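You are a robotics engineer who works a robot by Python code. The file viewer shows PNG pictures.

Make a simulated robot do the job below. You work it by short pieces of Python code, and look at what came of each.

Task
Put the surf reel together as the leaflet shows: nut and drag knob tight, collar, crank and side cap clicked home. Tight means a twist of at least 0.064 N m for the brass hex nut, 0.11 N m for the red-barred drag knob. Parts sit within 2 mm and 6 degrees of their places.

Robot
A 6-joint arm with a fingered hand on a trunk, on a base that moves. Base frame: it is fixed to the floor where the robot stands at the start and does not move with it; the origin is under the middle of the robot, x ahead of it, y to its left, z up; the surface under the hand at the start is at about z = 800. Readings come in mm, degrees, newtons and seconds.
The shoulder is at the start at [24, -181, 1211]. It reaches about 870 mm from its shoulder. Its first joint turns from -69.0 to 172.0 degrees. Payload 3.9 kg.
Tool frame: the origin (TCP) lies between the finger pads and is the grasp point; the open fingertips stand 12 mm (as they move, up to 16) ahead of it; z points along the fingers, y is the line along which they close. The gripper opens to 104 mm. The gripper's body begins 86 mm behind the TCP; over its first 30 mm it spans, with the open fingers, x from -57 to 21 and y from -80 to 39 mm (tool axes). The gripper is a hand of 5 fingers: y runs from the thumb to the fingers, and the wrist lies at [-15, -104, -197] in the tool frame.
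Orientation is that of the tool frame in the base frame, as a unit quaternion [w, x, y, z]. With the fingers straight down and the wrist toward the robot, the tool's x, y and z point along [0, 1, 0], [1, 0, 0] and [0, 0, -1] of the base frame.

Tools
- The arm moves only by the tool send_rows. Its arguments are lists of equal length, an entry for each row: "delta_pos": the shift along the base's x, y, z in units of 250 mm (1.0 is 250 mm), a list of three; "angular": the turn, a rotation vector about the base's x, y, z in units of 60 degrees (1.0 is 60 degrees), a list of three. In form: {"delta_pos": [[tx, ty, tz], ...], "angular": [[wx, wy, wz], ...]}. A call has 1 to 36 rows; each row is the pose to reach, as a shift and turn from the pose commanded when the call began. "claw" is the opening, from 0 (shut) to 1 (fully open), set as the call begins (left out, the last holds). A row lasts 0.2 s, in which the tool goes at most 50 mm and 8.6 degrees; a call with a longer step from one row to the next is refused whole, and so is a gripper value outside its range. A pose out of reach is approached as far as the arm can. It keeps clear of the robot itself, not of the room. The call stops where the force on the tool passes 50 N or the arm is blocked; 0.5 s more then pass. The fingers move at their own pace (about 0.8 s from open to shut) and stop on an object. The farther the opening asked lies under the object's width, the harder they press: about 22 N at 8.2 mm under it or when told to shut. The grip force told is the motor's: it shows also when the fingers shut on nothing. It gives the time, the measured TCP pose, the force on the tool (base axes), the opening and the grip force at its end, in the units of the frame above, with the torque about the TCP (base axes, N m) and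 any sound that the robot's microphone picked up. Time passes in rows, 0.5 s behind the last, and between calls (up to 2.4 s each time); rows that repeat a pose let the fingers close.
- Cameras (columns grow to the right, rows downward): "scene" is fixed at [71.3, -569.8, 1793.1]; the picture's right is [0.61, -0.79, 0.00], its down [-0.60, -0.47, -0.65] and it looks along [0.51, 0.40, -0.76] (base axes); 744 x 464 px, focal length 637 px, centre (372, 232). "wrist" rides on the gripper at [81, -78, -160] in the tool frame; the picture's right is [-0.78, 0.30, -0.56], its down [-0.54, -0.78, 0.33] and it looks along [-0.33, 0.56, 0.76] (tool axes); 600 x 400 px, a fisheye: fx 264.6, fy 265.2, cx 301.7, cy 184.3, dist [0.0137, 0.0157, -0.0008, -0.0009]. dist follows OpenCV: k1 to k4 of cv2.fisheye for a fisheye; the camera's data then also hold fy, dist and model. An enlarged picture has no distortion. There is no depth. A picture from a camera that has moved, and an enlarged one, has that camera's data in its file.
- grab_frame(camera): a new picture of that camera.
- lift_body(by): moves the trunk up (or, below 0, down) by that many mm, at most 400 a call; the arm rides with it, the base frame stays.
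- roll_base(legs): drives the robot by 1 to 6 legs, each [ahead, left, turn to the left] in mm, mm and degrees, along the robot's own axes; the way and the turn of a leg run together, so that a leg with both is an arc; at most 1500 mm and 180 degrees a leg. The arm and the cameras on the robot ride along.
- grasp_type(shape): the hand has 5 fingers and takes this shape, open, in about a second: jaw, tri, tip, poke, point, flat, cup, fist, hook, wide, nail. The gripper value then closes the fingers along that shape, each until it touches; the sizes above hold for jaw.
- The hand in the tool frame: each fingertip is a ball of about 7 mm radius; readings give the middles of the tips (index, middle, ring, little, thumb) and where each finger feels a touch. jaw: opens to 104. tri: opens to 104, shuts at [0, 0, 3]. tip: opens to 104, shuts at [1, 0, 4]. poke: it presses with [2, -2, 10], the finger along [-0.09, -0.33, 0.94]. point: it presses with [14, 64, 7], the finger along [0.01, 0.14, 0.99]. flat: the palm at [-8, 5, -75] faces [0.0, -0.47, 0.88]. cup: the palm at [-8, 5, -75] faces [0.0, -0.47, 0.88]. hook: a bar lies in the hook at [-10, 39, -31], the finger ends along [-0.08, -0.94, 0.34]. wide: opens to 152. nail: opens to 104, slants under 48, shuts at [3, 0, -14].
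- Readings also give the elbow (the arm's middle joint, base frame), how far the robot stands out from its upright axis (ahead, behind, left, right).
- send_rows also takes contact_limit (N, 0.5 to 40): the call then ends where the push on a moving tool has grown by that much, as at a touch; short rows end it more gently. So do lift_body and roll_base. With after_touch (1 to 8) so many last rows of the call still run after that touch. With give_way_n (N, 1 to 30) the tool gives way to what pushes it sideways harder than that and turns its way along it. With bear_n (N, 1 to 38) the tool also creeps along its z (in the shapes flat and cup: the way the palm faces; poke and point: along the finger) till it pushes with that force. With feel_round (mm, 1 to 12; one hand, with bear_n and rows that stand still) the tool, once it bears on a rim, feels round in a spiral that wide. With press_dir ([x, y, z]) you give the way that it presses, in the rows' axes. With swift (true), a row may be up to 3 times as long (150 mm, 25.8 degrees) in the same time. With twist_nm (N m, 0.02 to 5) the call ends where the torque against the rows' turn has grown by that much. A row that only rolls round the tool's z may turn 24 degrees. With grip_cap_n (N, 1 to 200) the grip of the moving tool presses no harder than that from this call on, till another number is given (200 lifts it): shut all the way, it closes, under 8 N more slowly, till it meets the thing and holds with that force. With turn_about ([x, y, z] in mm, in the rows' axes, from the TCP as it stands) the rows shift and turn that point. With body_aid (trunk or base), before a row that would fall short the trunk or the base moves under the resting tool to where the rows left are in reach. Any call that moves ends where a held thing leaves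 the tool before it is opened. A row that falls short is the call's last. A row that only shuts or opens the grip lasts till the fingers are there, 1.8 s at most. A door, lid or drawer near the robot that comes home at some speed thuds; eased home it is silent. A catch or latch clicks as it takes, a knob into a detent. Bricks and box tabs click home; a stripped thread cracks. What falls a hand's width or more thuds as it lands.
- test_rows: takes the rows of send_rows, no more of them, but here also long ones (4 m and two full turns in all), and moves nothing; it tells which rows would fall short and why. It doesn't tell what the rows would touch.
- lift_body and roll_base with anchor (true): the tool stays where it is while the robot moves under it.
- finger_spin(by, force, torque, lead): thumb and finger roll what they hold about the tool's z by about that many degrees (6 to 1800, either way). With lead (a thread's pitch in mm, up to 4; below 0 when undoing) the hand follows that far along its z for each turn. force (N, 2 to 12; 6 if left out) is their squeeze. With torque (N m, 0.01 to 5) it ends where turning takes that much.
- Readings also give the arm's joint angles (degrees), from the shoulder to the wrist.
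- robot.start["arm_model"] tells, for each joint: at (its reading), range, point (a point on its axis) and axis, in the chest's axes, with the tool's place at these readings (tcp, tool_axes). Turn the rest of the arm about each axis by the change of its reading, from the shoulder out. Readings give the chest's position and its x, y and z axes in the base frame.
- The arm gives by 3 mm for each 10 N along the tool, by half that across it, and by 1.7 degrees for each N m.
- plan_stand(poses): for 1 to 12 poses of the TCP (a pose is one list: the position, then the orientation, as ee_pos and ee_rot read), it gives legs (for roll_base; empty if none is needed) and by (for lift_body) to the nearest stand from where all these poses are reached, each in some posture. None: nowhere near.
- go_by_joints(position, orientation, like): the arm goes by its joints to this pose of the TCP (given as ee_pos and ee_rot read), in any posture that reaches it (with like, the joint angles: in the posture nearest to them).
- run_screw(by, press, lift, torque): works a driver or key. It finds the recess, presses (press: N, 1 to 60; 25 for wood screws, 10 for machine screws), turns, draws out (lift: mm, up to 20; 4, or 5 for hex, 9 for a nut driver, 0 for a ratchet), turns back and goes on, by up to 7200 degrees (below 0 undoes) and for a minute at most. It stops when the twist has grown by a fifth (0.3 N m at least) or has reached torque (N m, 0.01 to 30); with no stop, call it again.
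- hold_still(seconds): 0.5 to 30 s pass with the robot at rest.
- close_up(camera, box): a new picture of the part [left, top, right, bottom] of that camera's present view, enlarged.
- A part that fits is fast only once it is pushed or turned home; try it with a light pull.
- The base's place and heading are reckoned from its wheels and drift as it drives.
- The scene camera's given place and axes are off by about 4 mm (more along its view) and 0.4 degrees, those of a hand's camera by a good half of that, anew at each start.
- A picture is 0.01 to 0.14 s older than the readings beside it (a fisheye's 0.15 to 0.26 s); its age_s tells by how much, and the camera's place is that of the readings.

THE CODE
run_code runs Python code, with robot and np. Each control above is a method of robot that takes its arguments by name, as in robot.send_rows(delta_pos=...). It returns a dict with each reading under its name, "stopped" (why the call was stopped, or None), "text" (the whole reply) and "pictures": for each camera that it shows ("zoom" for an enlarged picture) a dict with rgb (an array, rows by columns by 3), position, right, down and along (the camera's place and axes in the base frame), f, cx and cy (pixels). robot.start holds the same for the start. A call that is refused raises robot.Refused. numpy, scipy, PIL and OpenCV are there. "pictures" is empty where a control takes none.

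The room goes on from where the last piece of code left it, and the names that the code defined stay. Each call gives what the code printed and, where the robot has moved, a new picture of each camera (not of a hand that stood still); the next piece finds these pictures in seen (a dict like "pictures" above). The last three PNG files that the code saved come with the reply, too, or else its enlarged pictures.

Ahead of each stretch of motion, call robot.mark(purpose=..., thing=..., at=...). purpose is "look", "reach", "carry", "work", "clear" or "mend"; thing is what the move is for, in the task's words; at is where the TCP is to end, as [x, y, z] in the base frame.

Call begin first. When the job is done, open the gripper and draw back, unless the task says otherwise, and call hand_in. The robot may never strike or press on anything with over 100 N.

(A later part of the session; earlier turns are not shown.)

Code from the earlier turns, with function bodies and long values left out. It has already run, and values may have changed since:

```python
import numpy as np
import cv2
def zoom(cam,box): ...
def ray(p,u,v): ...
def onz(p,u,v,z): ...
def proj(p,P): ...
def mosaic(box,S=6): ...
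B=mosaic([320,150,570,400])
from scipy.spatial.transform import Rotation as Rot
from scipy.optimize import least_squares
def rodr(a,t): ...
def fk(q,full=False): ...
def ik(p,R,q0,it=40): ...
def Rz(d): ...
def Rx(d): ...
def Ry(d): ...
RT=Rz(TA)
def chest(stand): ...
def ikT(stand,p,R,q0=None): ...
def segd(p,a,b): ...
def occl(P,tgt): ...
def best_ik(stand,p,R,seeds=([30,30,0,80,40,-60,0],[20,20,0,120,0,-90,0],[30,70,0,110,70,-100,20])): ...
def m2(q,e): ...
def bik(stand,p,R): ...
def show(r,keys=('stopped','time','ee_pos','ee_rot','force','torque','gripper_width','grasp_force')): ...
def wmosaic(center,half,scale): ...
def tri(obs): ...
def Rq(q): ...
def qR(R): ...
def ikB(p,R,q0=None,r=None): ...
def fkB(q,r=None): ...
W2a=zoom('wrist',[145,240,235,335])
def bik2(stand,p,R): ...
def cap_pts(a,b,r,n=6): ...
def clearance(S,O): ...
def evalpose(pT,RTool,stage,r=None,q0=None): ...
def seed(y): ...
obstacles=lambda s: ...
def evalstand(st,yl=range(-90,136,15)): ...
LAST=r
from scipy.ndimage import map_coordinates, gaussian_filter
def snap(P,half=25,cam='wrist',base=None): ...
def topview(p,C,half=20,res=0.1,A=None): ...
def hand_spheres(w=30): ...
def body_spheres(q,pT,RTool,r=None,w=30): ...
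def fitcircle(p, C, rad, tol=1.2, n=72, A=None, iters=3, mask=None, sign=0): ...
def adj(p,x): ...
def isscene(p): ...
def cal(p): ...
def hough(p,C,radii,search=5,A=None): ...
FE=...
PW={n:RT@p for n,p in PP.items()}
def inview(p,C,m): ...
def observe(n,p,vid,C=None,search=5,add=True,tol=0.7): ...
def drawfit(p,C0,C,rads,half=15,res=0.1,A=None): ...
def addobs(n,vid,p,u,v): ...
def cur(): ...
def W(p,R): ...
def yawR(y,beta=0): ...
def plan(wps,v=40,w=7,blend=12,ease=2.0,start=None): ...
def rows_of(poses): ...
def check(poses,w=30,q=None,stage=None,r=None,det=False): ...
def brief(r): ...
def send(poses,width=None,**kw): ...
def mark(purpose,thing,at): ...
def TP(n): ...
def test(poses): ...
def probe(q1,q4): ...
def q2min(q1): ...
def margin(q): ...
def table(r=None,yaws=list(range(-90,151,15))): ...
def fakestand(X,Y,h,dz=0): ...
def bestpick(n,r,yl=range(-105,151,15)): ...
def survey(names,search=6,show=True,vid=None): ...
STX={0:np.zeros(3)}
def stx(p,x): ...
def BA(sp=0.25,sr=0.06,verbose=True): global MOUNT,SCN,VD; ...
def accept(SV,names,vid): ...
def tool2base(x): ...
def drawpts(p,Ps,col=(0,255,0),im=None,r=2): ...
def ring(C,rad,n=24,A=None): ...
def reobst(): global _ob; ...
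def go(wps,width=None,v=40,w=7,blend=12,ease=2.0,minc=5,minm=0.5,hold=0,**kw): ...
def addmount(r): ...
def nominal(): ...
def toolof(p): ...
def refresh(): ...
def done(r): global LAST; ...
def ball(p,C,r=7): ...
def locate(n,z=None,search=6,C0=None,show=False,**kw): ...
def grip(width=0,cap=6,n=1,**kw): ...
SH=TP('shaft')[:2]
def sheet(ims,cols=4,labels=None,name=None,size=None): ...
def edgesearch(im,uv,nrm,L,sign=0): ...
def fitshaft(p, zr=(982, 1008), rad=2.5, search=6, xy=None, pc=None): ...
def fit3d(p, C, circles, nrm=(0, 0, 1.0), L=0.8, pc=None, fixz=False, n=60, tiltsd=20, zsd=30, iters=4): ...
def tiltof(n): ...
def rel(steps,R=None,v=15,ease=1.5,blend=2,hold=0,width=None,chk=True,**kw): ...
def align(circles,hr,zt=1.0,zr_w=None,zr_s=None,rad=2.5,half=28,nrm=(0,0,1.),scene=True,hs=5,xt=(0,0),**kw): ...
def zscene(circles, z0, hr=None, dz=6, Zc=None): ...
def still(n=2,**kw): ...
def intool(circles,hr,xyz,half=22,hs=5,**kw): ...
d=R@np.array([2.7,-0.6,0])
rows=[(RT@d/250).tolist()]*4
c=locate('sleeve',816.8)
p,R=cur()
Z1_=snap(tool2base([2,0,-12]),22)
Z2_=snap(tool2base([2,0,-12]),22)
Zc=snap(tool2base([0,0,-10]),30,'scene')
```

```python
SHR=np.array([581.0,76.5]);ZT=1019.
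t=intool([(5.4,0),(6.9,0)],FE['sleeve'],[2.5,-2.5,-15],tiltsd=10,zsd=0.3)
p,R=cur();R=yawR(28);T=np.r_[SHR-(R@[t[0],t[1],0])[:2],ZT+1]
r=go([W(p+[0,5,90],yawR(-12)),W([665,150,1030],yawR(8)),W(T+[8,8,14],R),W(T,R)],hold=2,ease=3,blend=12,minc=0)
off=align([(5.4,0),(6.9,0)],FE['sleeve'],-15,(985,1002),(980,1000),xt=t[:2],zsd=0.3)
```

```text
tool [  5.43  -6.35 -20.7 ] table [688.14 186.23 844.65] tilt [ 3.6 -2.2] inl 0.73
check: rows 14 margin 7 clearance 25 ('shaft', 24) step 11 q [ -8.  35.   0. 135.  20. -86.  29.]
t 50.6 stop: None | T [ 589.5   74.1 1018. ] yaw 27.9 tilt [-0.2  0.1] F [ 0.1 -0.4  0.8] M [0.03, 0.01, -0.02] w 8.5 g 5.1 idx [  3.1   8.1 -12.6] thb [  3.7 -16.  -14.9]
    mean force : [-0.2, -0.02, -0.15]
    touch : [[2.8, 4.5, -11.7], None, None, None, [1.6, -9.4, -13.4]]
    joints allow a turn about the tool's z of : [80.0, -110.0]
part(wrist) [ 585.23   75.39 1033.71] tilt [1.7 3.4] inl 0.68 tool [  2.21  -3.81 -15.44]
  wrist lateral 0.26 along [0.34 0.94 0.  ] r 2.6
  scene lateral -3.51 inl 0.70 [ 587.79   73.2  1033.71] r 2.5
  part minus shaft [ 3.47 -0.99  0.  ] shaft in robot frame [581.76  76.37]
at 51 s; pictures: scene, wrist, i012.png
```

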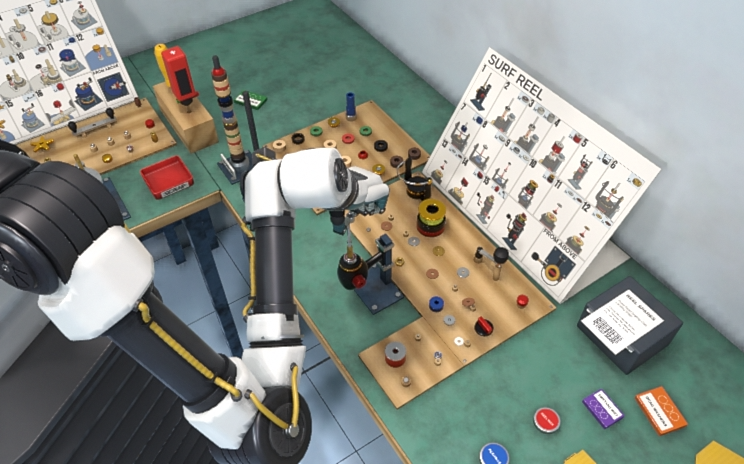

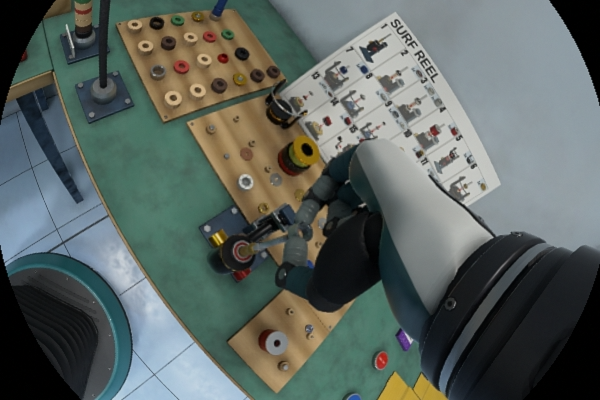

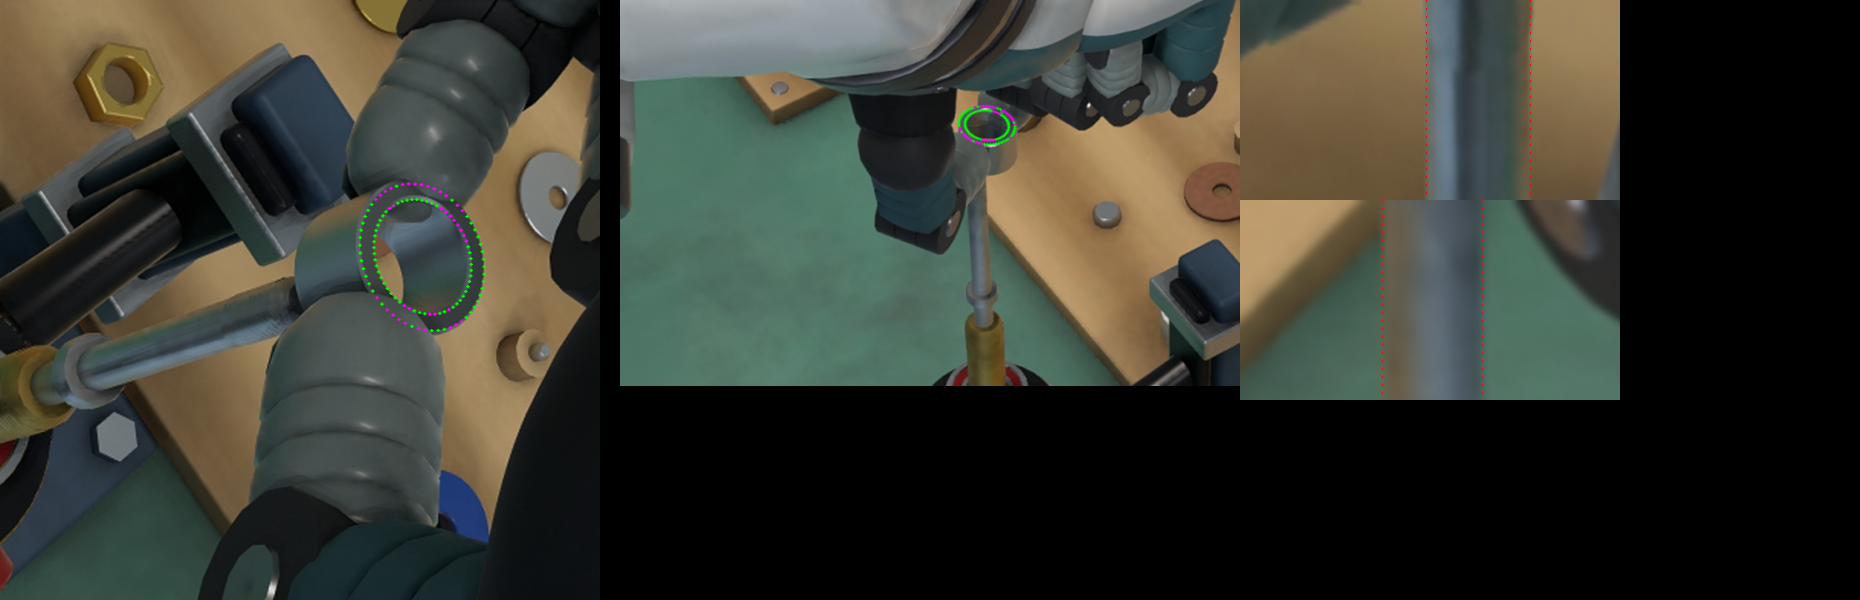

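```python
import inspect
def fit3d(p,C,circles,nrm=(0,0,1.),L=0.8,pc=None,fixz=False,n=60,tiltsd=20,zsd=30,iters=4):
    pc=pc or cal(p);im=gaussian_filter(p['rgb'].astype(float),(0.7,0.7,0));C=np.array(C,float);nrm=np.array(nrm,float)
    a=np.cross(nrm,RT[:,1] if abs(nrm@RT[:,1])<.9 else [0,0,1.]);a=-a/np.linalg.norm(a);A0=np.array([a,np.cross(nrm,a),nrm]).T
    M=[];Tn=[]
    for c in circles:
        th=np.linspace(0,2*np.pi,n,endpoint=False)
        if len(c)>2: th=th[c[2](np.degrees(th))]
        M.append(np.c_[c[0]*np.cos(th),c[0]*np.sin(th),np.full(len(th),c[1])]);Tn.append(np.c_[-np.sin(th),np.cos(th),0*th])
    M=np.vstack(M);Tn=np.vstack(Tn);x=np.zeros(6)
    fz=fixz or zsd<1
    def pose(x): return C+x[:3]*[1,1,0 if fz else 1],A0@Rot.from_rotvec(np.radians([x[3],x[4],0])).as_matrix()
    def pr(x,Mx=M): c,A=pose(x);return proj(pc,c+(Mx*(1+x[5]*fz))@A.T)
    s=p['f']/((C-pc['position'])@pc['along'])
    for it in range(iters):
        uv=pr(x);t=pr(x,M+0.01*Tn)-uv;t/=np.linalg.norm(t,axis=1)[:,None];nn=np.c_[t[:,1],-t[:,0]]
        d,g,ok=edgesearch(im,uv,nn,max(2.5,s*L/(1.4**it)));tg=uv+nn*d[:,None];w=np.minimum(g/np.median(g),1.3)*ok
        def f(x):
            e=((pr(x)-tg)*nn).sum(1)*w/0.6
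            return np.r_[np.sign(e)*np.sqrt(np.log1p(e*e)),x[3:5]/tiltsd,x[2]/zsd,x[5]/0.02]
        x=least_squares(f,x).x
    e=np.abs(((pr(x)-tg)*nn).sum(1));inl=(e<1.2)&ok;c,A=pose(x);out=p['rgb'].copy();fit3d.scale=1+x[5]
    for (u,v),i in zip(pr(x)-.5,inl): cv2.circle(out,(int(u*16),int(v*16)),14,(0,255,0) if i else (255,0,255),-1,cv2.LINE_AA,4)
    return c,A[:,2],inl.mean(),out
def upright(c,n,k=1.0):
    # shift and orientation that turn the held part's axis n (table frame) upright about its point c
    p,R=cur();ax=np.cross(n,[0,0,1.]);Q=Rot.from_rotvec(ax*k).as_matrix()
    return c+Q@(p-c)-p,Q@R
c=RT.T@align.cw;n=RT.T@align.nw
d,R=upright(c,n,0.8);d=d-off
p,_=cur()
mark('carry','steel sleeve',[584,76,952])
r=rel([d+[0,0,-2],d+[0,0,-8],d+[0,0,972-p[2]]],R=R,v=8,hold=2,contact_limit=4)
off=align([(5.4,0),(6.9,0)],FE['sleeve'],-15,(936,950),(936,952),rad=5,xt=(2.2,-3.8),zsd=0.3)
```

```text
t 53.2 stop: None | T [584.2  76.5 974.2] yaw 27.8 tilt [1.3 2.4] F [-0.8  0.1 -0.1] M [0.01, 0.06, 0.02] w 8.0 g 5.3 idx [  4.1   7.2 -13.7] thb [  2.6 -16.6 -14.1]
    mean force : [0.0, -0.68, 0.21]
    touch : [[2.7, 3.1, -11.5], [-2.4, -0.4, -39.7], None, None, [3.5, -10.4, -14.1]]
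    joints allow a turn about the tool's z of : [40.0, -110.0]
part(wrist) [579.85  77.66 990.4 ] tilt [-0.3 -3. ] inl 0.64 tool [  2.36  -4.18 -15.01]
  wrist lateral 0.35 along [0.29 0.96 0.  ] r 5.2
  scene lateral 2.14 inl 0.78 [581.54  73.65 990.4 ] r 5.0
  part minus shaft [-1.92  0.94  0.  ] shaft in robot frame [581.77  76.72]
at 53 s; pictures: scene, wrist, i013.png
```

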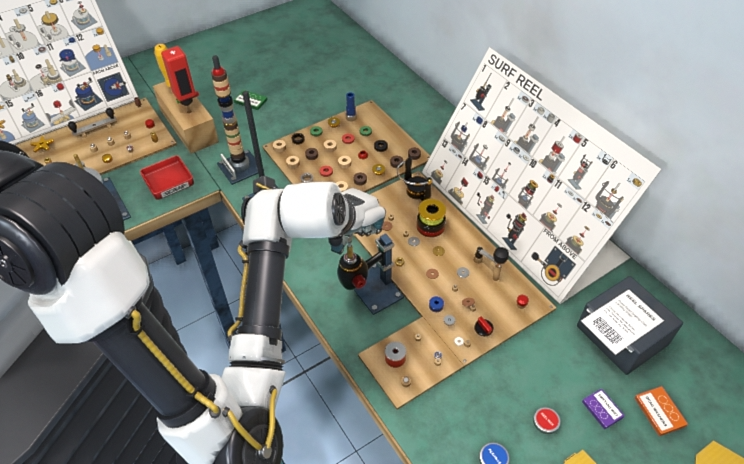

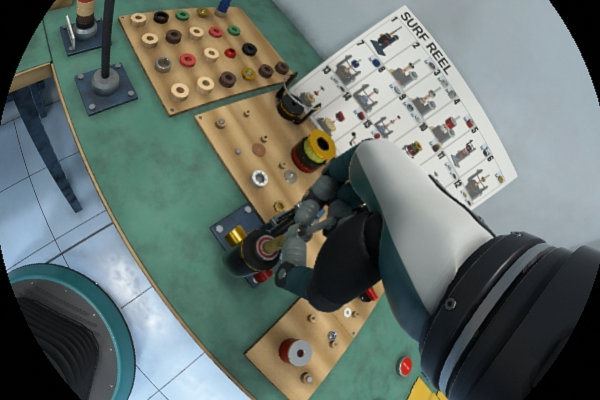

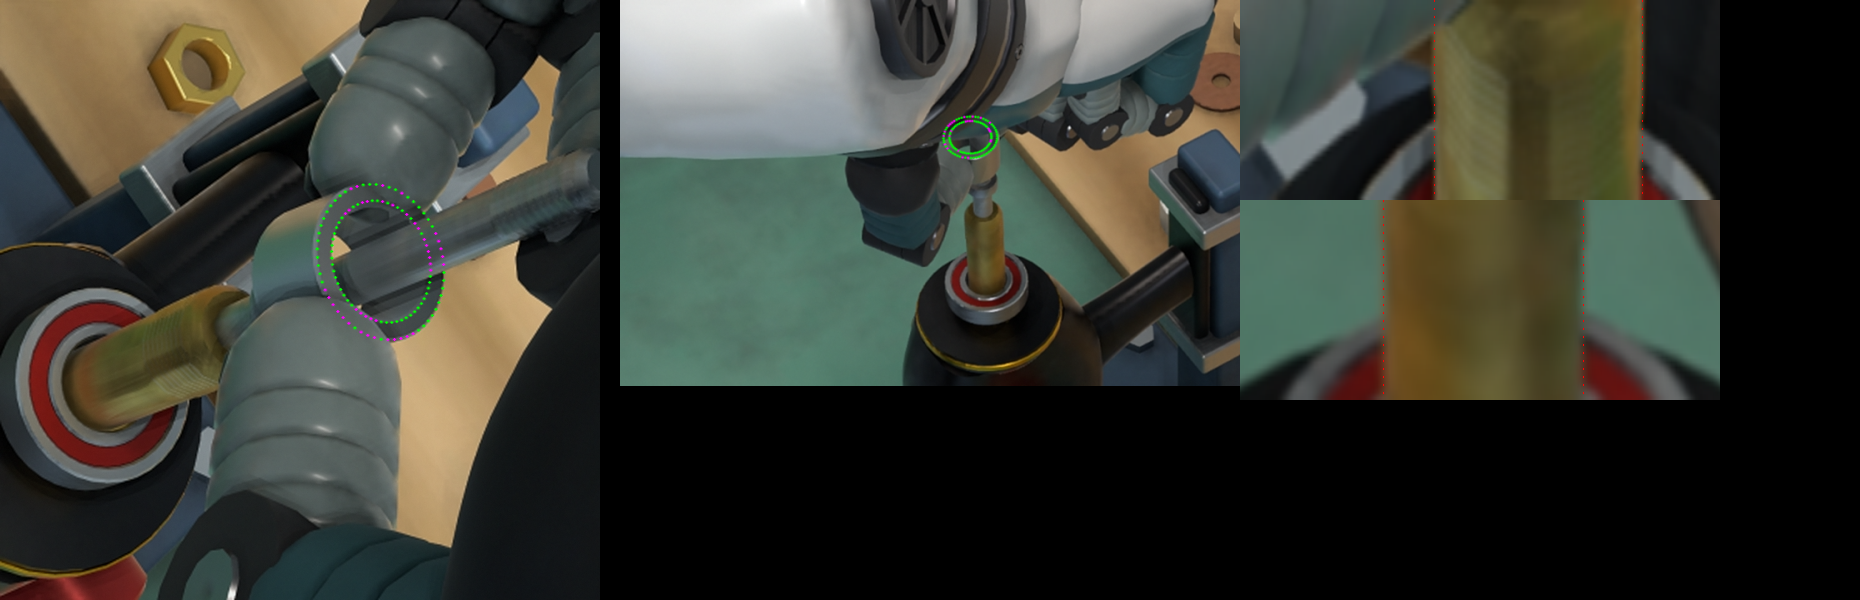

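```python
def crop(p,P,half,size=600,pts=None):
    pc=cal(p);uv=proj(pc,P)[0];s=p['f']/((np.array(P)-pc['position'])@pc['along']);k=size/(2*half*s)
    M=np.array([[k,0,size/2-k*(uv[0]-.5)-.5],[0,k,size/2-k*(uv[1]-.5)-.5]]);im=cv2.warpAffine(p['rgb'],M,(size,size),flags=cv2.INTER_CUBIC)
    if pts is not None:
        for u,v in (proj(pc,pts)-uv)*k+size/2-.5:
            if abs(u)<3000 and abs(v)<3000: cv2.circle(im,(int(u*16),int(v*16)),20,(0,255,0),-1,cv2.LINE_AA,4)
    return im
def bright(im,g=0.6): return (255*(im/255.)**g).astype(np.uint8)
C=np.r_[PW['shaft'][:2],982]
sheet([bright(crop(align.Zc,C,22,800)),bright(crop(align.Zf,align.cw-[0,0,8],22,800))],2)
```

```text
at 53 s; pictures: i014.png
```

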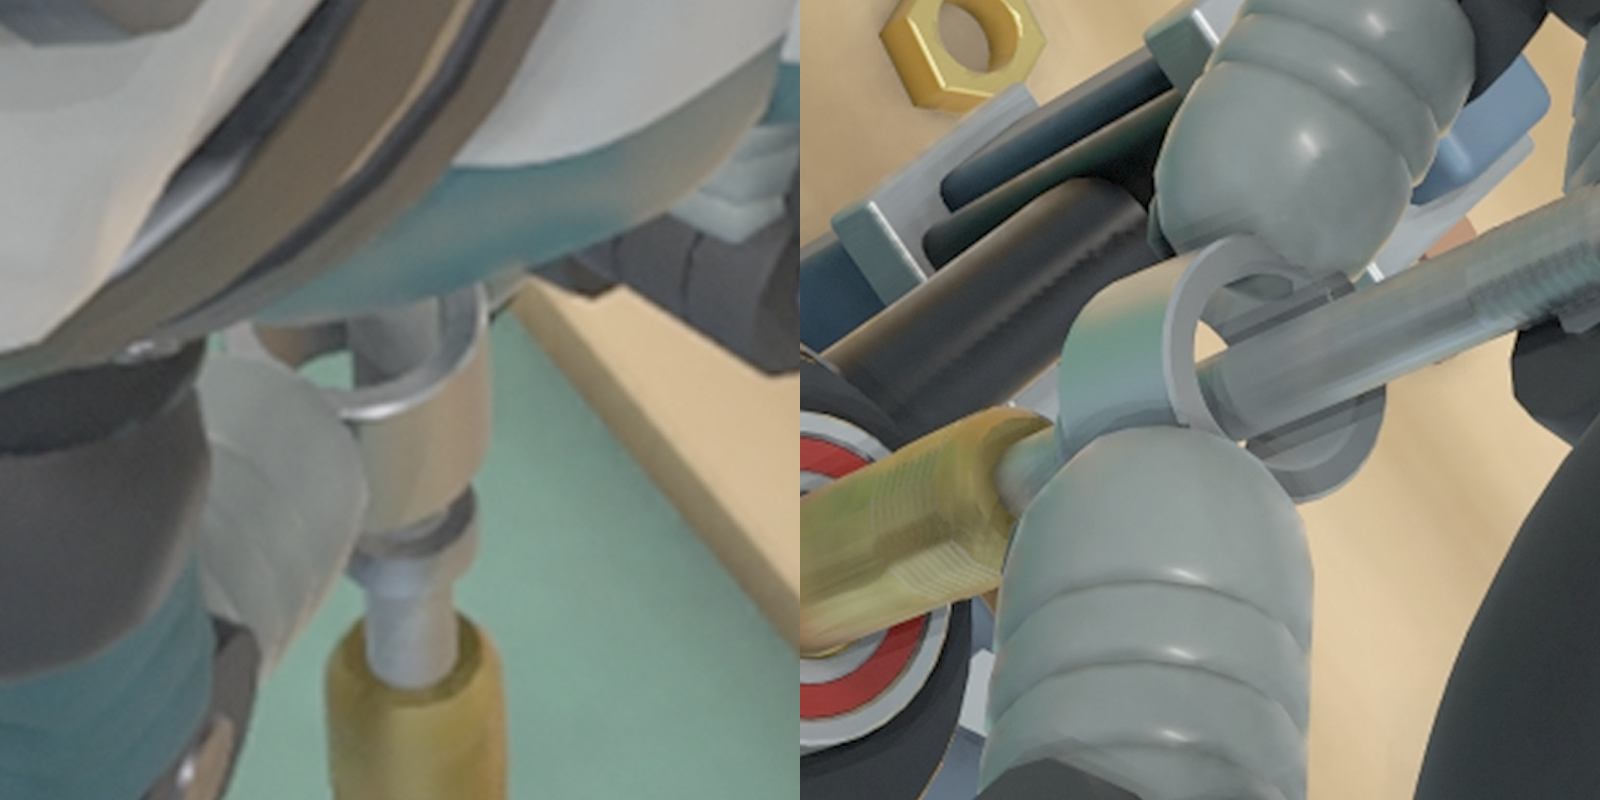

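```python
p,R=cur()
r=rel([[1.8,-0.9,-1],[1.8,-0.9,-6],[1.8,-0.9,-22]],v=5,hold=1,contact_limit=4)
refresh();C=np.r_[PW['shaft'][:2],965]
Zf=snap(tool2base([2,-3,-5]),25);Zc=snap(C,30,'scene')
sheet([bright(crop(Zc,C,22,700)),bright(Zf['rgb'])],2)
```

```text
t 55.0 stop: None | T [587.4  76.1 951.8] yaw 27.8 tilt [1.3 2.4] F [-1.9 -1.   0.7] M [-0.01, 0.01, 0.04] w 8.1 g 5.7 idx [  4.1   7.2 -13.7] thb [  2.6 -16.6 -14.1]
    touch : [[3.6, 2.2, -13.6], None, None, None, [2.8, -10.2, -13.0]]
    joints allow a turn about the tool's z of : [40.0, -110.0]
at 55 s; pictures: scene, wrist, i015.png
```

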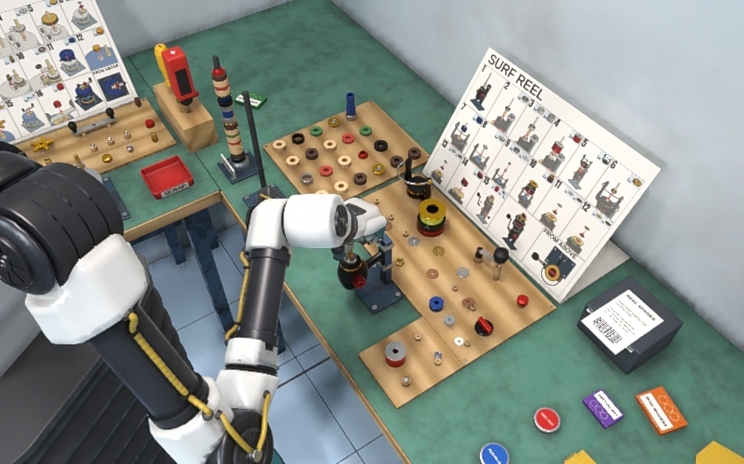

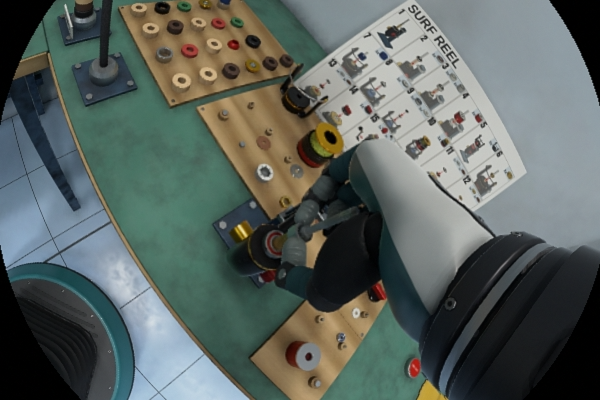

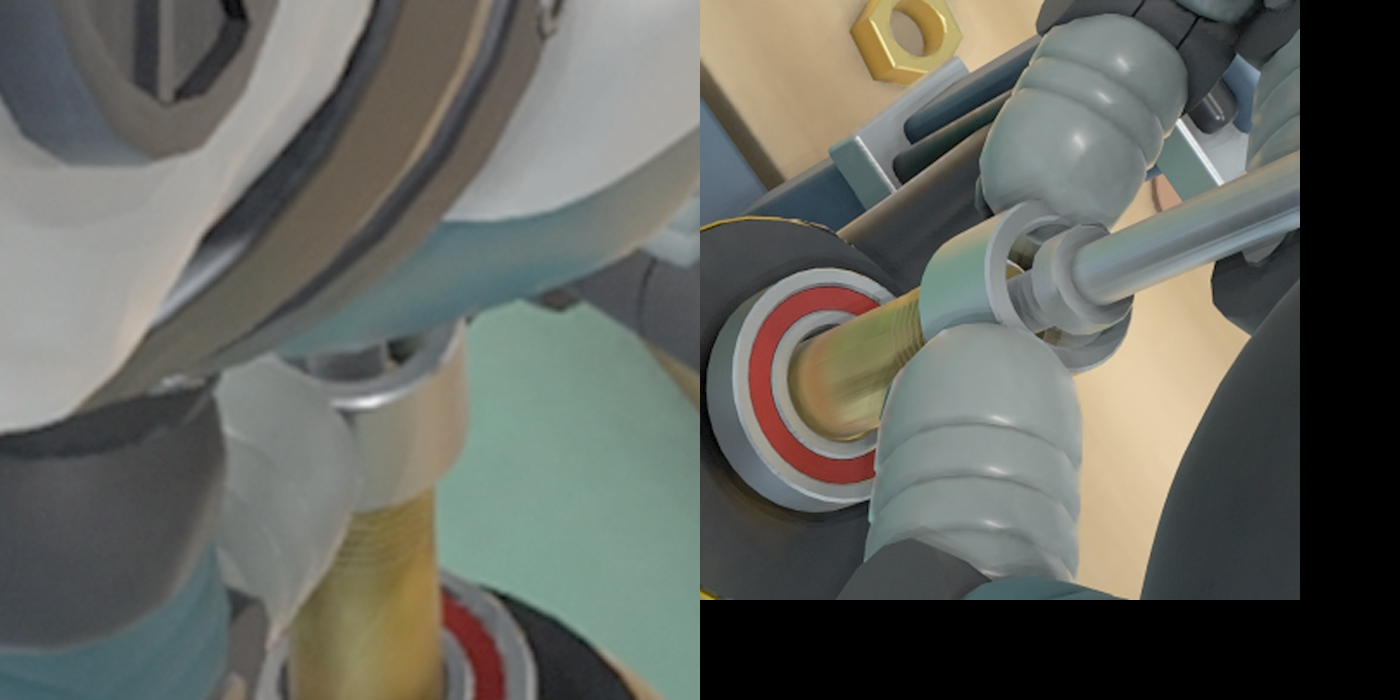

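```python
cl=TP('clutch')
for y in (-75,-60,-45,-30,-15,0):
    print(y,[(round(x[0]),round(x[1]),x[3][1:] if x[3] else None) for x in (evalpose(np.r_[cl[:2],818],yawR(y)@Ry(g),3,q0=seed(y)) for g in (5,0,-5,-10,-15))])
for y in (90,105,120):
    print(y,[(round(x[0]),round(x[1]),x[3][1:] if x[3] else None) for x in (evalpose(np.r_[cl[:2],818],yawR(y)@Ry(g),3,q0=seed(y)) for g in (5,0,-5,-10,-15))])
print(hand_spheres()[[8,9,10,11,12,13,14,15]])
# post top from the pictures
for n,ob in dict(a=[(cal(B),396,502),(cal(W2a),420,70)],b=[(cal(B),436,555),(cal(W2a),498,101)],c=[(cal(B),333,541),(cal(W2a),366,132)],d=[(cal(B),390,602),(cal(W2a),467,176)],e=[(cal(B),447,565),(cal(W2a),502,95)]).items():
    ob[1]=(stx(ob[1][0],STX[0]),)+ob[1][1:];X,e=tri(ob);print(n,(RT.T@X).round(1),e)
```

```text
-75 [(11, 2, ('post', 11)), (13, 5, ('post', 11)), (15, 9, ('post', 11)), (-99, -99, None), (-99, -99, None)]
-60 [(9, -3, ('post', 11)), (10, 2, ('post', 11)), (12, 8, ('post', 11)), (14, 15, ('post', 11)), (-99, -99, None)]
-45 [(9, 0, ('post', 11)), (9, 6, ('post', 11)), (10, 12, ('post', 11)), (11, 19, ('post', 11)), (12, 24, ('post', 19))]
-30 [(10, 0, ('post', 10)), (9, 8, ('post', 10)), (9, 16, ('post', 10)), (9, 23, ('post', 10)), (10, 31, ('post', 10))]
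-15 [(12, -4, ('post', 8)), (11, 4, ('post', 9)), (10, 13, ('post', 9)), (9, 22, ('post', 9)), (9, 31, ('post', 9))]
0 [(15, -19, ('shaft', 50)), (13, -4, ('post', 8)), (12, 5, ('post', 8)), (10, 14, ('post', 8)), (9, 24, ('post', 8))]
90 [(33, -4, ('post', 5)), (32, -11, ('post', 5)), (31, -11, ('post', 5)), (30, -20, ('post', 3)), (29, -31, ('post', 3))]
105 [(18, 7, ('post', 4)), (34, 0, ('post', 5)), (33, -8, ('post', 5)), (32, -10, ('post', 5)), (31, -18, ('post', 3))]
120 [(-99, -99, None), (-99, -99, None), (30, 10, ('post', 5)), (32, 4, ('post', 5)), (33, -2, ('post', 3))]
[[ -38.          -35.         -110.           21.        ]
 [ -38.          -16.66666667  -98.33333333   21.        ]
 [ -38.            1.66666667  -86.66666667   21.        ]
 [ -38.           20.          -75.           21.        ]
 [   2.          -35.         -110.           21.        ]
 [   2.          -16.66666667  -98.33333333   21.        ]
 [   2.            1.66666667  -86.66666667   21.        ]
 [   2.           20.          -75.           21.        ]]
a [664.1  84.9 927.8] [0.54, 0.54]
b [664.8  62.3 926.7] [0.85, 0.85]
c [645.1  88.2 919.5] [0.37, 0.37]
d [645.7  58.8 921. ] [0.22, 0.22]
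e [667.8  60.9 921.5] [0.82, 0.82]
at 55 s; pictures: none, as the robot has not moved
```

```python
def obstacles0(stage):
    X,Y=SH
    O={'shaft':cap_pts((X,Y,930),(X,Y,1017),5,12),'body':cap_pts((X+3,Y,860),(X+3,Y,895),27,4)+cap_pts((X,Y,905),(X,Y,925),19,2)+cap_pts((X+25,Y,895),(X+60,Y,890),7,4),
       'post':cap_pts((X+73,Y-6,810),(X+73,Y-6,917),14,9)+cap_pts((X+73,Y+6,810),(X+73,Y+6,917),14,9),'rod':cap_pts((562,388,810),(562,388,1090),8,25)}
    if stage>=5: O['rotor']=cap_pts((X,Y+36,940),(X,Y+36,995),8,6)+cap_pts((X,Y-36,940),(X,Y-36,995),8,6)+[np.r_[X-45*np.cos(a),Y+38*np.sin(a),990,3] for a in np.linspace(-1.5,1.5,11)]+[np.r_[X,Y,942,24]]
    if stage>=10: O['spool']=cap_pts((X,Y,975),(X,Y,1002),31,3)
    return {k:np.array(v) for k,v in O.items()}
reobst()
for y in (-60,-45,-30,-15,0):
    print(y,[(round(x[0]),round(x[1]),x[3][1:] if x[3] else None) for x in (evalpose(np.r_[cl[:2],818],yawR(y)@Ry(g),3,q0=seed(y)) for g in (5,0,-5))])
p,R=cur()
mark('clear','steel sleeve',[620,110,1040])
ps=[(p,R),(p,R),(p,R)]+plan([W(p+[0,0,70],R),W([625,112,1040],yawR(15))],start=(p,R),v=30,blend=5)
print(check(ps),test(ps))
r=send(ps,width=26)
Zc=snap(np.r_[PW['shaft'][:2],940],30,'scene');sheet([Zc['rgb']])
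```

```text
-60 [(9, -7, ('post', 11)), (10, -1, ('post', 11)), (12, 5, ('post', 11))]
-45 [(9, -5, ('post', 11)), (9, 2, ('post', 11)), (10, 9, ('post', 11))]
-30 [(10, -4, ('post', 10)), (9, 4, ('post', 10)), (9, 11, ('post', 10))]
-15 [(12, -8, ('post', 9)), (11, 0, ('post', 9)), (10, 9, ('post', 9))]
0 [(15, -19, ('shaft', 50)), (13, -6, ('post', 8)), (12, 4, ('post', 8))]
check: rows 10 margin 9 clearance -4 ('shaft', 18) step 12 q [  10.   13.    0.  125.   -0. -100.   21.]
(np.float64(8.916504480419519), np.float64(-3.7506826721765574), np.float64(12.197792578583769)) every row is in reach
t 58.1 stop: None | T [ 625.5  110.5 1038.9] yaw 15.1 tilt [0.1 0.1] F [0.1 0.3 0.4] M [0.02, -0.02, -0.02] w 25.9 g 0.1 idx [  1.7  20.4 -13.6] thb [  2.1 -21.2 -14.9]
    joints allow a turn about the tool's z of : [70.0, -110.0]
at 58 s; pictures: scene, wrist, i016.png
```

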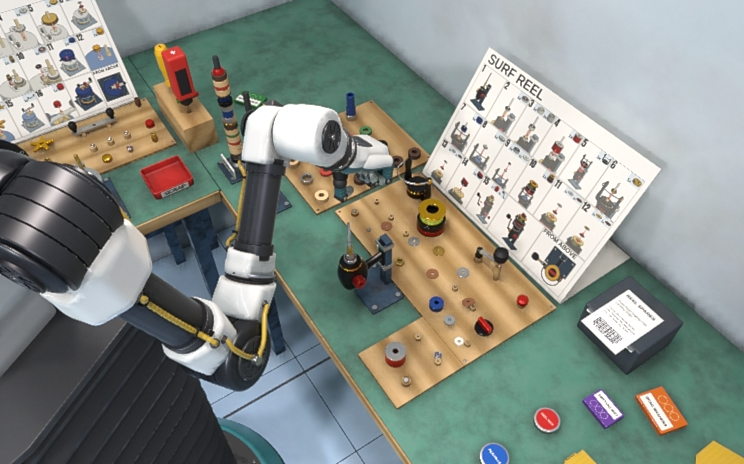

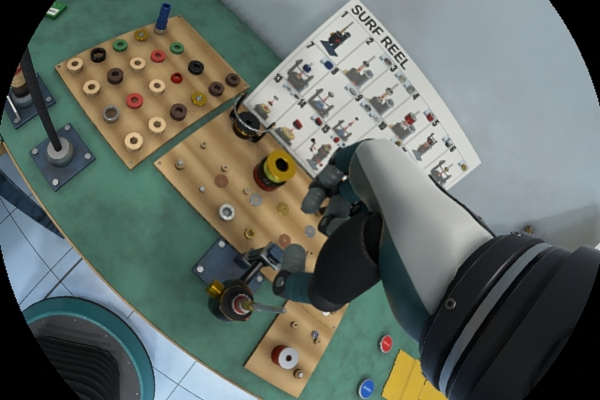

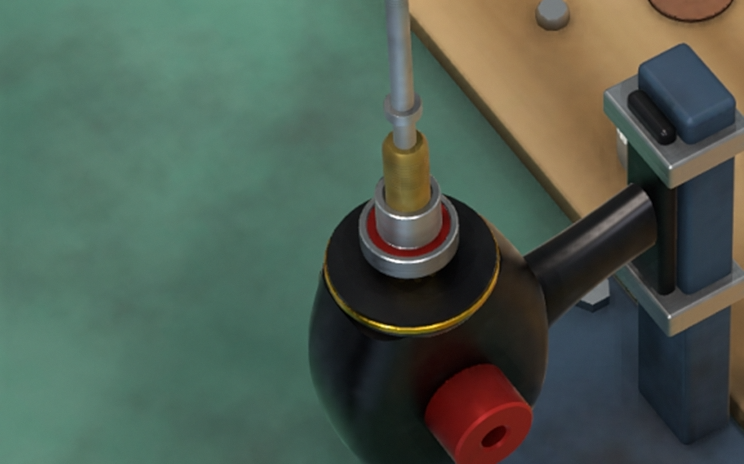

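```python
CMD=None
def send(poses,width=None,**kw):
    global CMD
    if width is not None: kw['claw']=float(np.clip(width/104,0,1))
    p0,_=cur();d=poses[-1][0]-p0
    r=done(robot.send_rows(**rows_of(poses),**kw));p,_=cur()
    if CMD is None or r['stopped'] or 'bear_n' in kw or 'give_way_n' in kw: CMD=p.copy()
    else: CMD=CMD+d;print('    meas-CMD',(p-CMD).round(1),'meas-target',(p-poses[-1][0]).round(1))
    return r
CMD=cur()[0]
R=yawR(-30)@Ry(-4);cl=TP('clutch')+[-1.5,1.5,0]
mark('reach','roller clutch',np.r_[cl[:2],818])
r=done(robot.grasp_type(shape='tri'));print(r['fingertips'])
r=go([W([685,165,1020],yawR(-10)),W(cl+[3,10,120],R),W(cl+[0,0,22],R)],width=40,ease=3,hold=2)
print(r['fingertips'])
c=locate('clutch',817);p,R=cur();print(p,R.T@(c-p))
tp=np.array([tool2base(t) for t in LAST['fingertips']])
Zf=snap(tool2base([0,0,8]),42);Zc=snap(RT@[670,110,900],55,'scene')
sheet([drawpts(Zf,np.vstack([ball(Zf,tp[i]) for i in (0,1,4)]),r=1),Zc['rgb']],2)
```

```text
t 59.0 stop: None | T [ 625.5  110.8 1038.8] yaw 15.1 tilt [0.2 0. ] F [-0.4  0.2  0.2] M [0.01, 0.03, -0.01] w 95.3 g 0.1 idx [ 8.  55.7  2.8] thb [  2.1 -57.1   2.6]
[[8.0, 55.7, 2.8], [-8.1, 55.3, 3.6], [-24.8, -7.7, -56.3], [-36.1, -8.0, -61.9], [2.1, -57.1, 2.6]]
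check: rows 14 margin 8 clearance 11 ('post', 10) step 8 q [ 22.  -1.   0.  64. -37. -75.  70.]
t 62.9 stop: None | T [694.2 144.4 839.4] yaw -29.6 tilt [-2.1 -3.5] F [-0.4 -0.1  1. ] M [0.02, -0.02, 0.0] w 40.8 g 0.1 idx [ 9.  26.3  4. ] thb [  0.  -27.4   3. ]
    mean force : [-0.1, -0.11, -0.14]
    joints allow a turn about the tool's z of : [50.0, -150.0]
    meas-CMD [-2.2 -0.2  0.2] meas-target [-2.2 -0.6  0.3]
[[9.0, 26.3, 4.0], [-9.1, 27.1, 4.0], [-25.2, -6.8, -55.2], [-37.4, -7.7, -62.4], [0.0, -27.4, 3.0]]
clutch at [696.19 143.07 817.  ] shift [-1.7  -0.38  0.  ] r 7.94 inl 0.76
[695.62818524 144.89089873 839.84562265] [ 0.31805269  1.41135722 22.87891808]
at 63 s; pictures: scene, wrist, i017.png
```

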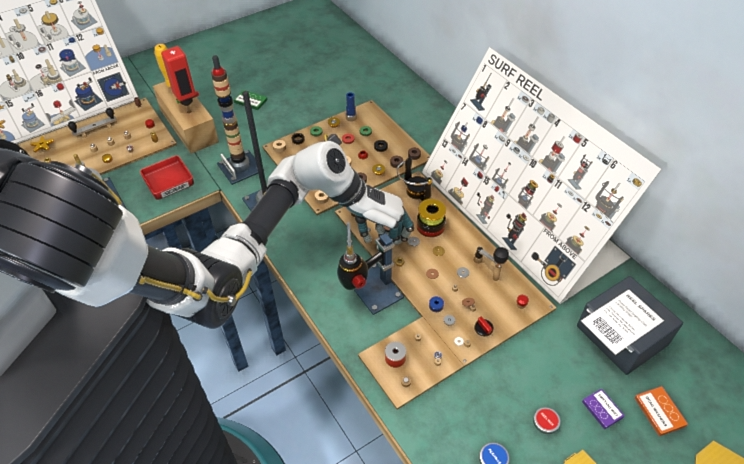

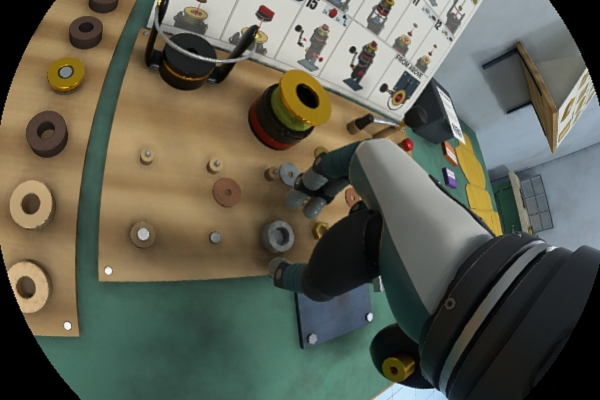

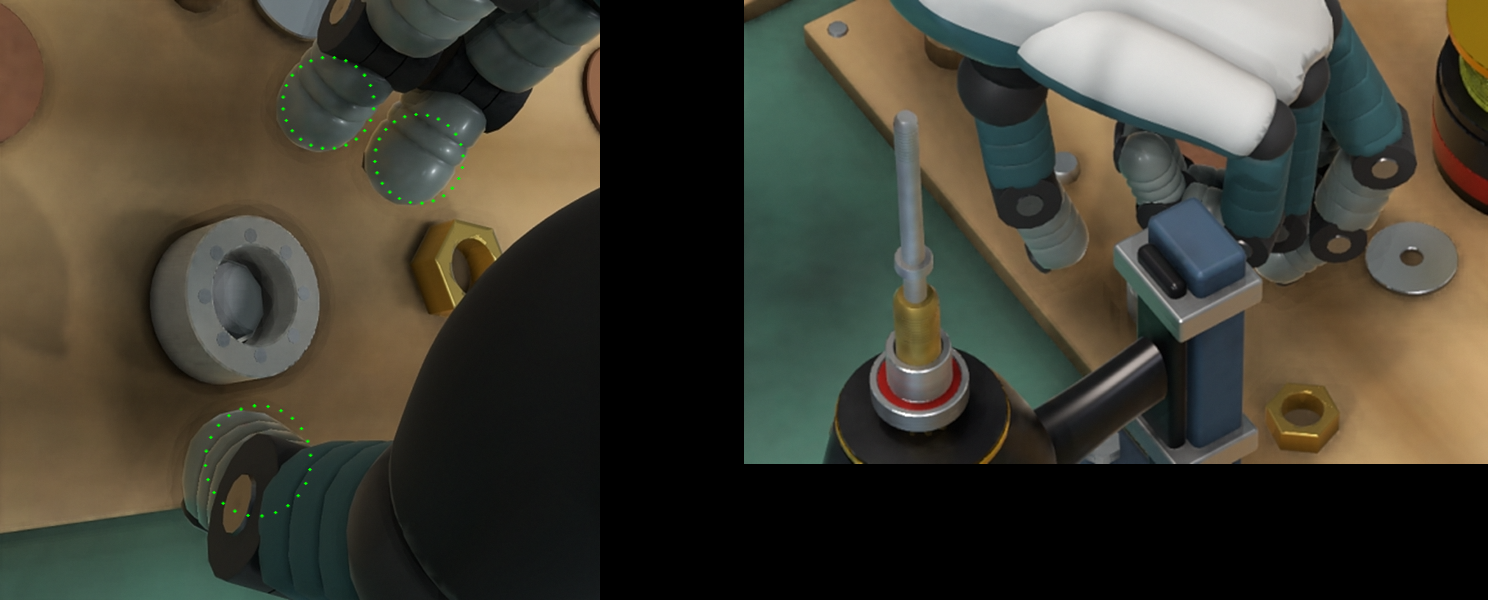

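```python
p,R=cur();d=(c-R@[0.7,-0.5,2]-p)*[1,1,0]
r=rel([d+[0,0,-6],d+[0,0,822-p[2]]],v=8)
r=still(4,bear_n=2);CMD=cur()[0]
c=locate('clutch',817);p,R=cur();print(p,R.T@(c-p))
Zf=snap(tool2base([0,0,4]),35);sheet([Zf['rgb']])
```

```text
t 64.0 stop: None | T [697.  144.  822.3] yaw -29.6 tilt [-2.1 -3.5] F [0.5 0.1 0.5] M [-0.01, -0.01, -0.01] w 40.8 g 0.1 idx [ 9.  26.3  4. ] thb [  0.  -27.4   3. ]
    joints allow a turn about the tool's z of : [50.0, -140.0]
    meas-CMD [-0.1  1.9  0.9] meas-target [0.7 1.7 0.3]
t 65.0 stop: None | T [698.3 142.5 820.8] yaw -29.8 tilt [-2.  -3.6] F [-0.   0.6  1.9] M [-0.04, -0.06, 0.02] w 40.8 g 0.1 idx [ 7.7 26.4  4.5] thb [  0.  -27.4   3. ]
    mean force : [-0.42, -0.12, 0.88]
    touch : [[13.7, 27.3, 12.0], None, None, None, None]
    joints allow a turn about the tool's z of : [50.0, -140.0]
clutch at [696.78 144.73 817.  ] shift [-1.1   1.27  0.  ] r 8.00 inl 0.83
[697.53437269 143.52336934 821.78603427] [ 0.99441565 -1.248981    4.72956259]
at 65 s; pictures: scene, wrist, i018.png
```

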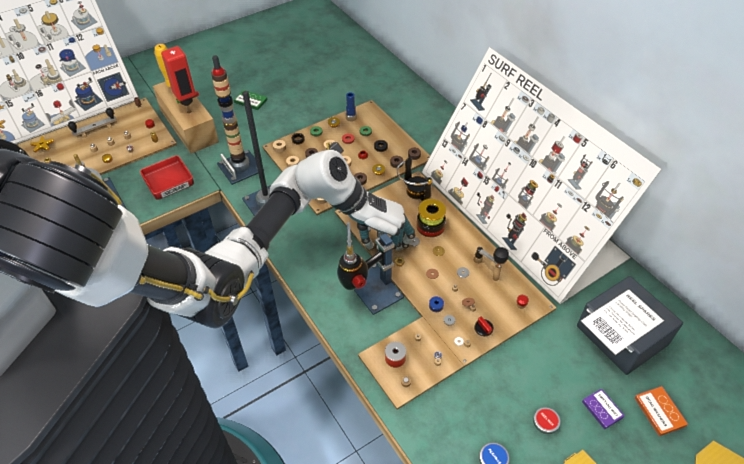

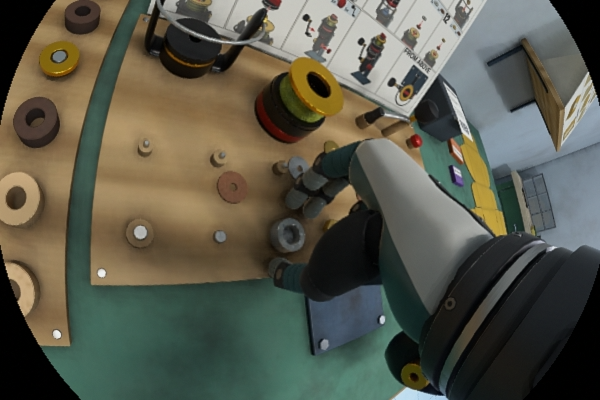

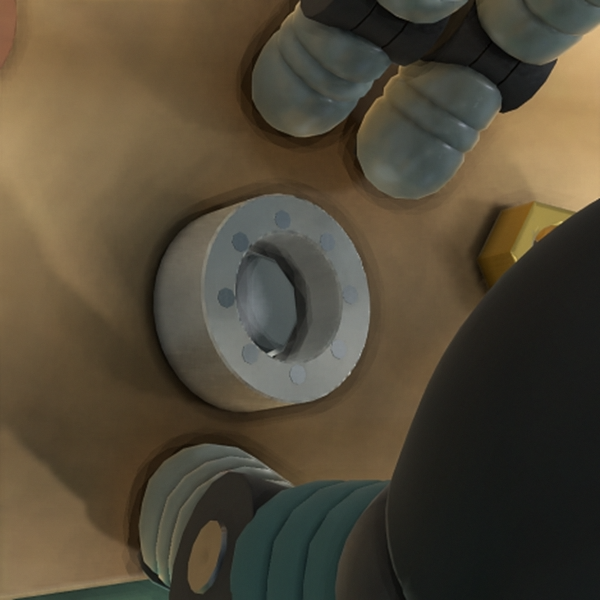

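```python
r=still(6,claw=0,grip_cap_n=6,bear_n=2.5);CMD=cur()[0];print(r['fingertips'])
refresh()
Zf=snap(tool2base([0,0,4]),28);sheet([Zf['rgb']])
```

```text
t 67.7 stop: None | T [698.5 142.3 820.8] yaw -29.8 tilt [-2.  -3.7] F [ 1.4 -1.8  2.5] M [-0.03, -0.06, -0.02] w 13.8 g 6.0 idx [10.2 12.7  5.1] thb [ -0.4 -18.7   3.2]
    mean force : [1.35, -1.99, 2.72]
    touch : [[10.2, 9.7, 6.2], [-6.0, 7.0, 3.6], None, None, [0.9, -14.3, 2.3]]
    joints allow a turn about the tool's z of : [50.0, -140.0]
[[10.2, 12.7, 5.1], [-9.0, 11.2, 3.8], [-25.0, -6.5, -63.4], [-36.3, -5.9, -68.8], [-0.4, -18.7, 3.2]]
at 68 s; pictures: scene, wrist, i019.png
```

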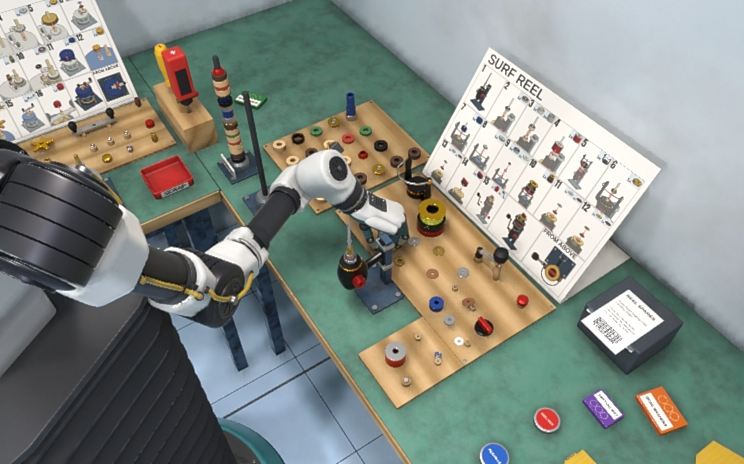

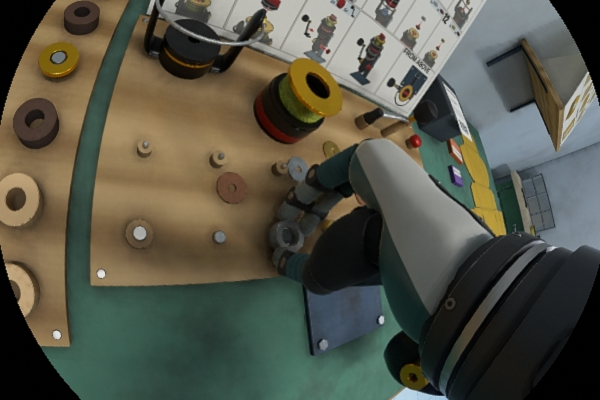

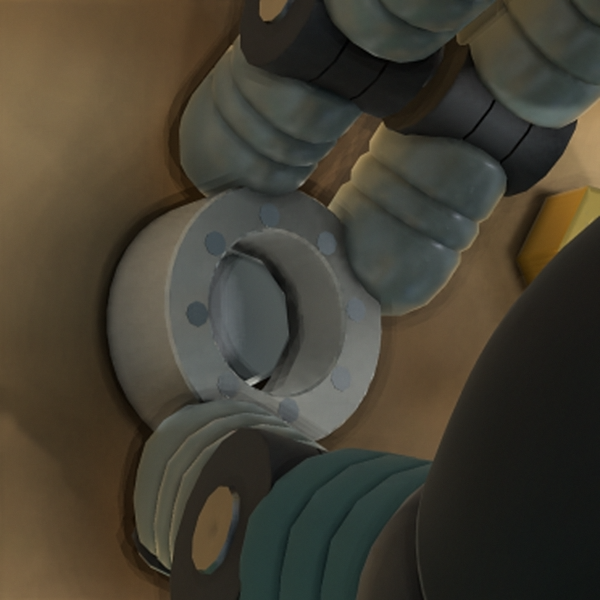

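```python
mark('carry','roller clutch',[583,76,1040])
r=rel([[0,0,22]],v=6,ease=1.5,hold=1)
t=intool([(7.8,0),(12.4,0)],FE['clutch'],[1,-2,3],zsd=0.3);sheet([intool.im])
```

```text
t 69.2 stop: None | T [697.4 143.1 841.1] yaw -29.8 tilt [-2.  -3.5] F [ 0.5  0.3 -0.1] M [0.01, -0.02, -0.02] w 13.4 g 5.7 idx [10.2 12.7  5.1] thb [  0.2 -20.2   3.1]
    touch : [[7.9, 7.9, 4.9], [-5.3, 7.2, 5.0], None, None, [0.9, -14.3, 3.2]]
    joints allow a turn about the tool's z of : [50.0, -150.0]
    meas-CMD [-1.1  0.8 -1.7] meas-target [-0.3 -0.1 -2.7]
tool [ 2.54 -3.91  2.9 ] table [695.12 146.66 840.36] tilt [ 1.8 -0.1] inl 0.45
at 69 s; pictures: scene, wrist, i020.png
```

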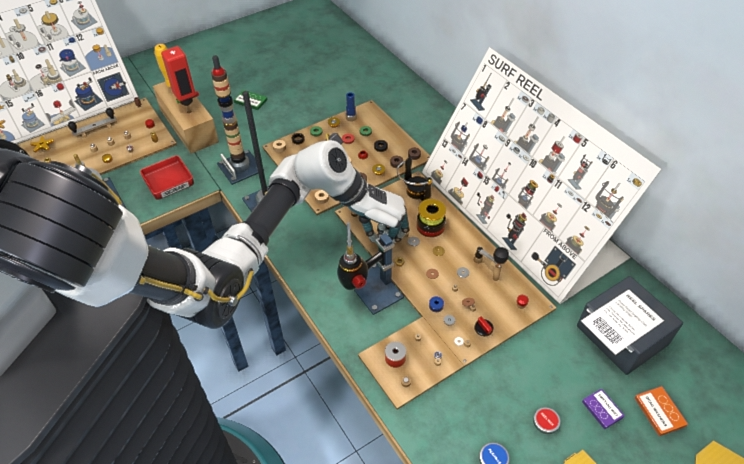

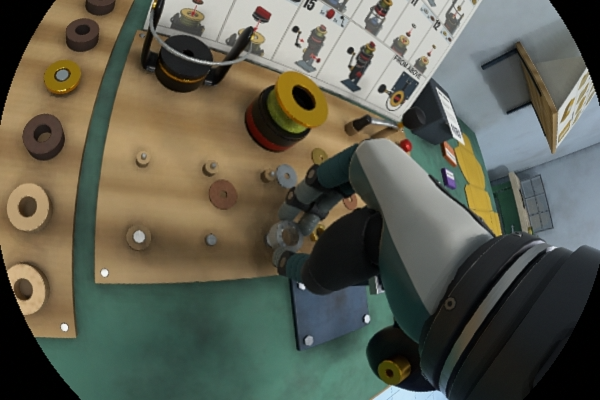

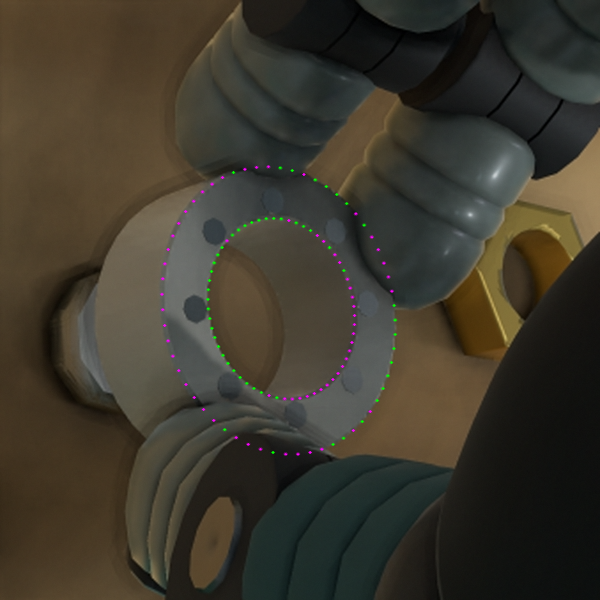

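```python
SHR=np.array([581.6,76.5])
p,R0_=cur();R=yawR(20)@Ry(-4);T=np.r_[SHR-(R@t)[:2],ZT+20]
r=go([W(p+[3,12,90],R0_),W([675,160,1030],yawR(-5)@Ry(-4)),W(T+[10,10,12],R),W(T,R)],hold=1,ease=3,blend=12,minc=0)
off=align([(7.8,0),(12.4,0)],FE['clutch'],3,(975,995),(978,1000),xt=t[:2],zsd=0.3)
```

```text
check: rows 14 margin 8 clearance 15 ('post', 10) step 9 q [  -0.   19.    0.  135.    4. -100.   21.]
t 72.8 stop: None | T [ 586.8   76.1 1037.5] yaw 19.8 tilt [ 1.1 -3.6] F [ 0.1 -0.7 -0.3] M [0.01, -0.02, -0.03] w 13.3 g 6.3 idx [ 9.1 12.8  5. ] thb [  1.4 -20.3   2.9]
    touch : [[7.8, 8.6, 5.5], [-4.7, 6.5, 4.1], None, None, [0.2, -14.0, 3.0]]
    joints allow a turn about the tool's z of : [70.0, -110.0]
    meas-CMD [-0.4  0.9 -0.9] meas-target [ 0.7  0.5 -1.5]
part(wrist) [ 580.74   78.28 1037.  ] tilt [0.9 1.5] inl 0.62 tool [ 2.9  -4.33  2.98]
  wrist lateral 0.73 along [0.52 0.85 0.  ] r 2.5500000000000003
  scene lateral 0.73 inl 0.78 [ 582.97   73.32 1037.  ] r 2.5
  part minus shaft [-0.27  1.02  0.  ] shaft in robot frame [581.01  77.25]
at 73 s; pictures: scene, wrist, i021.png
```

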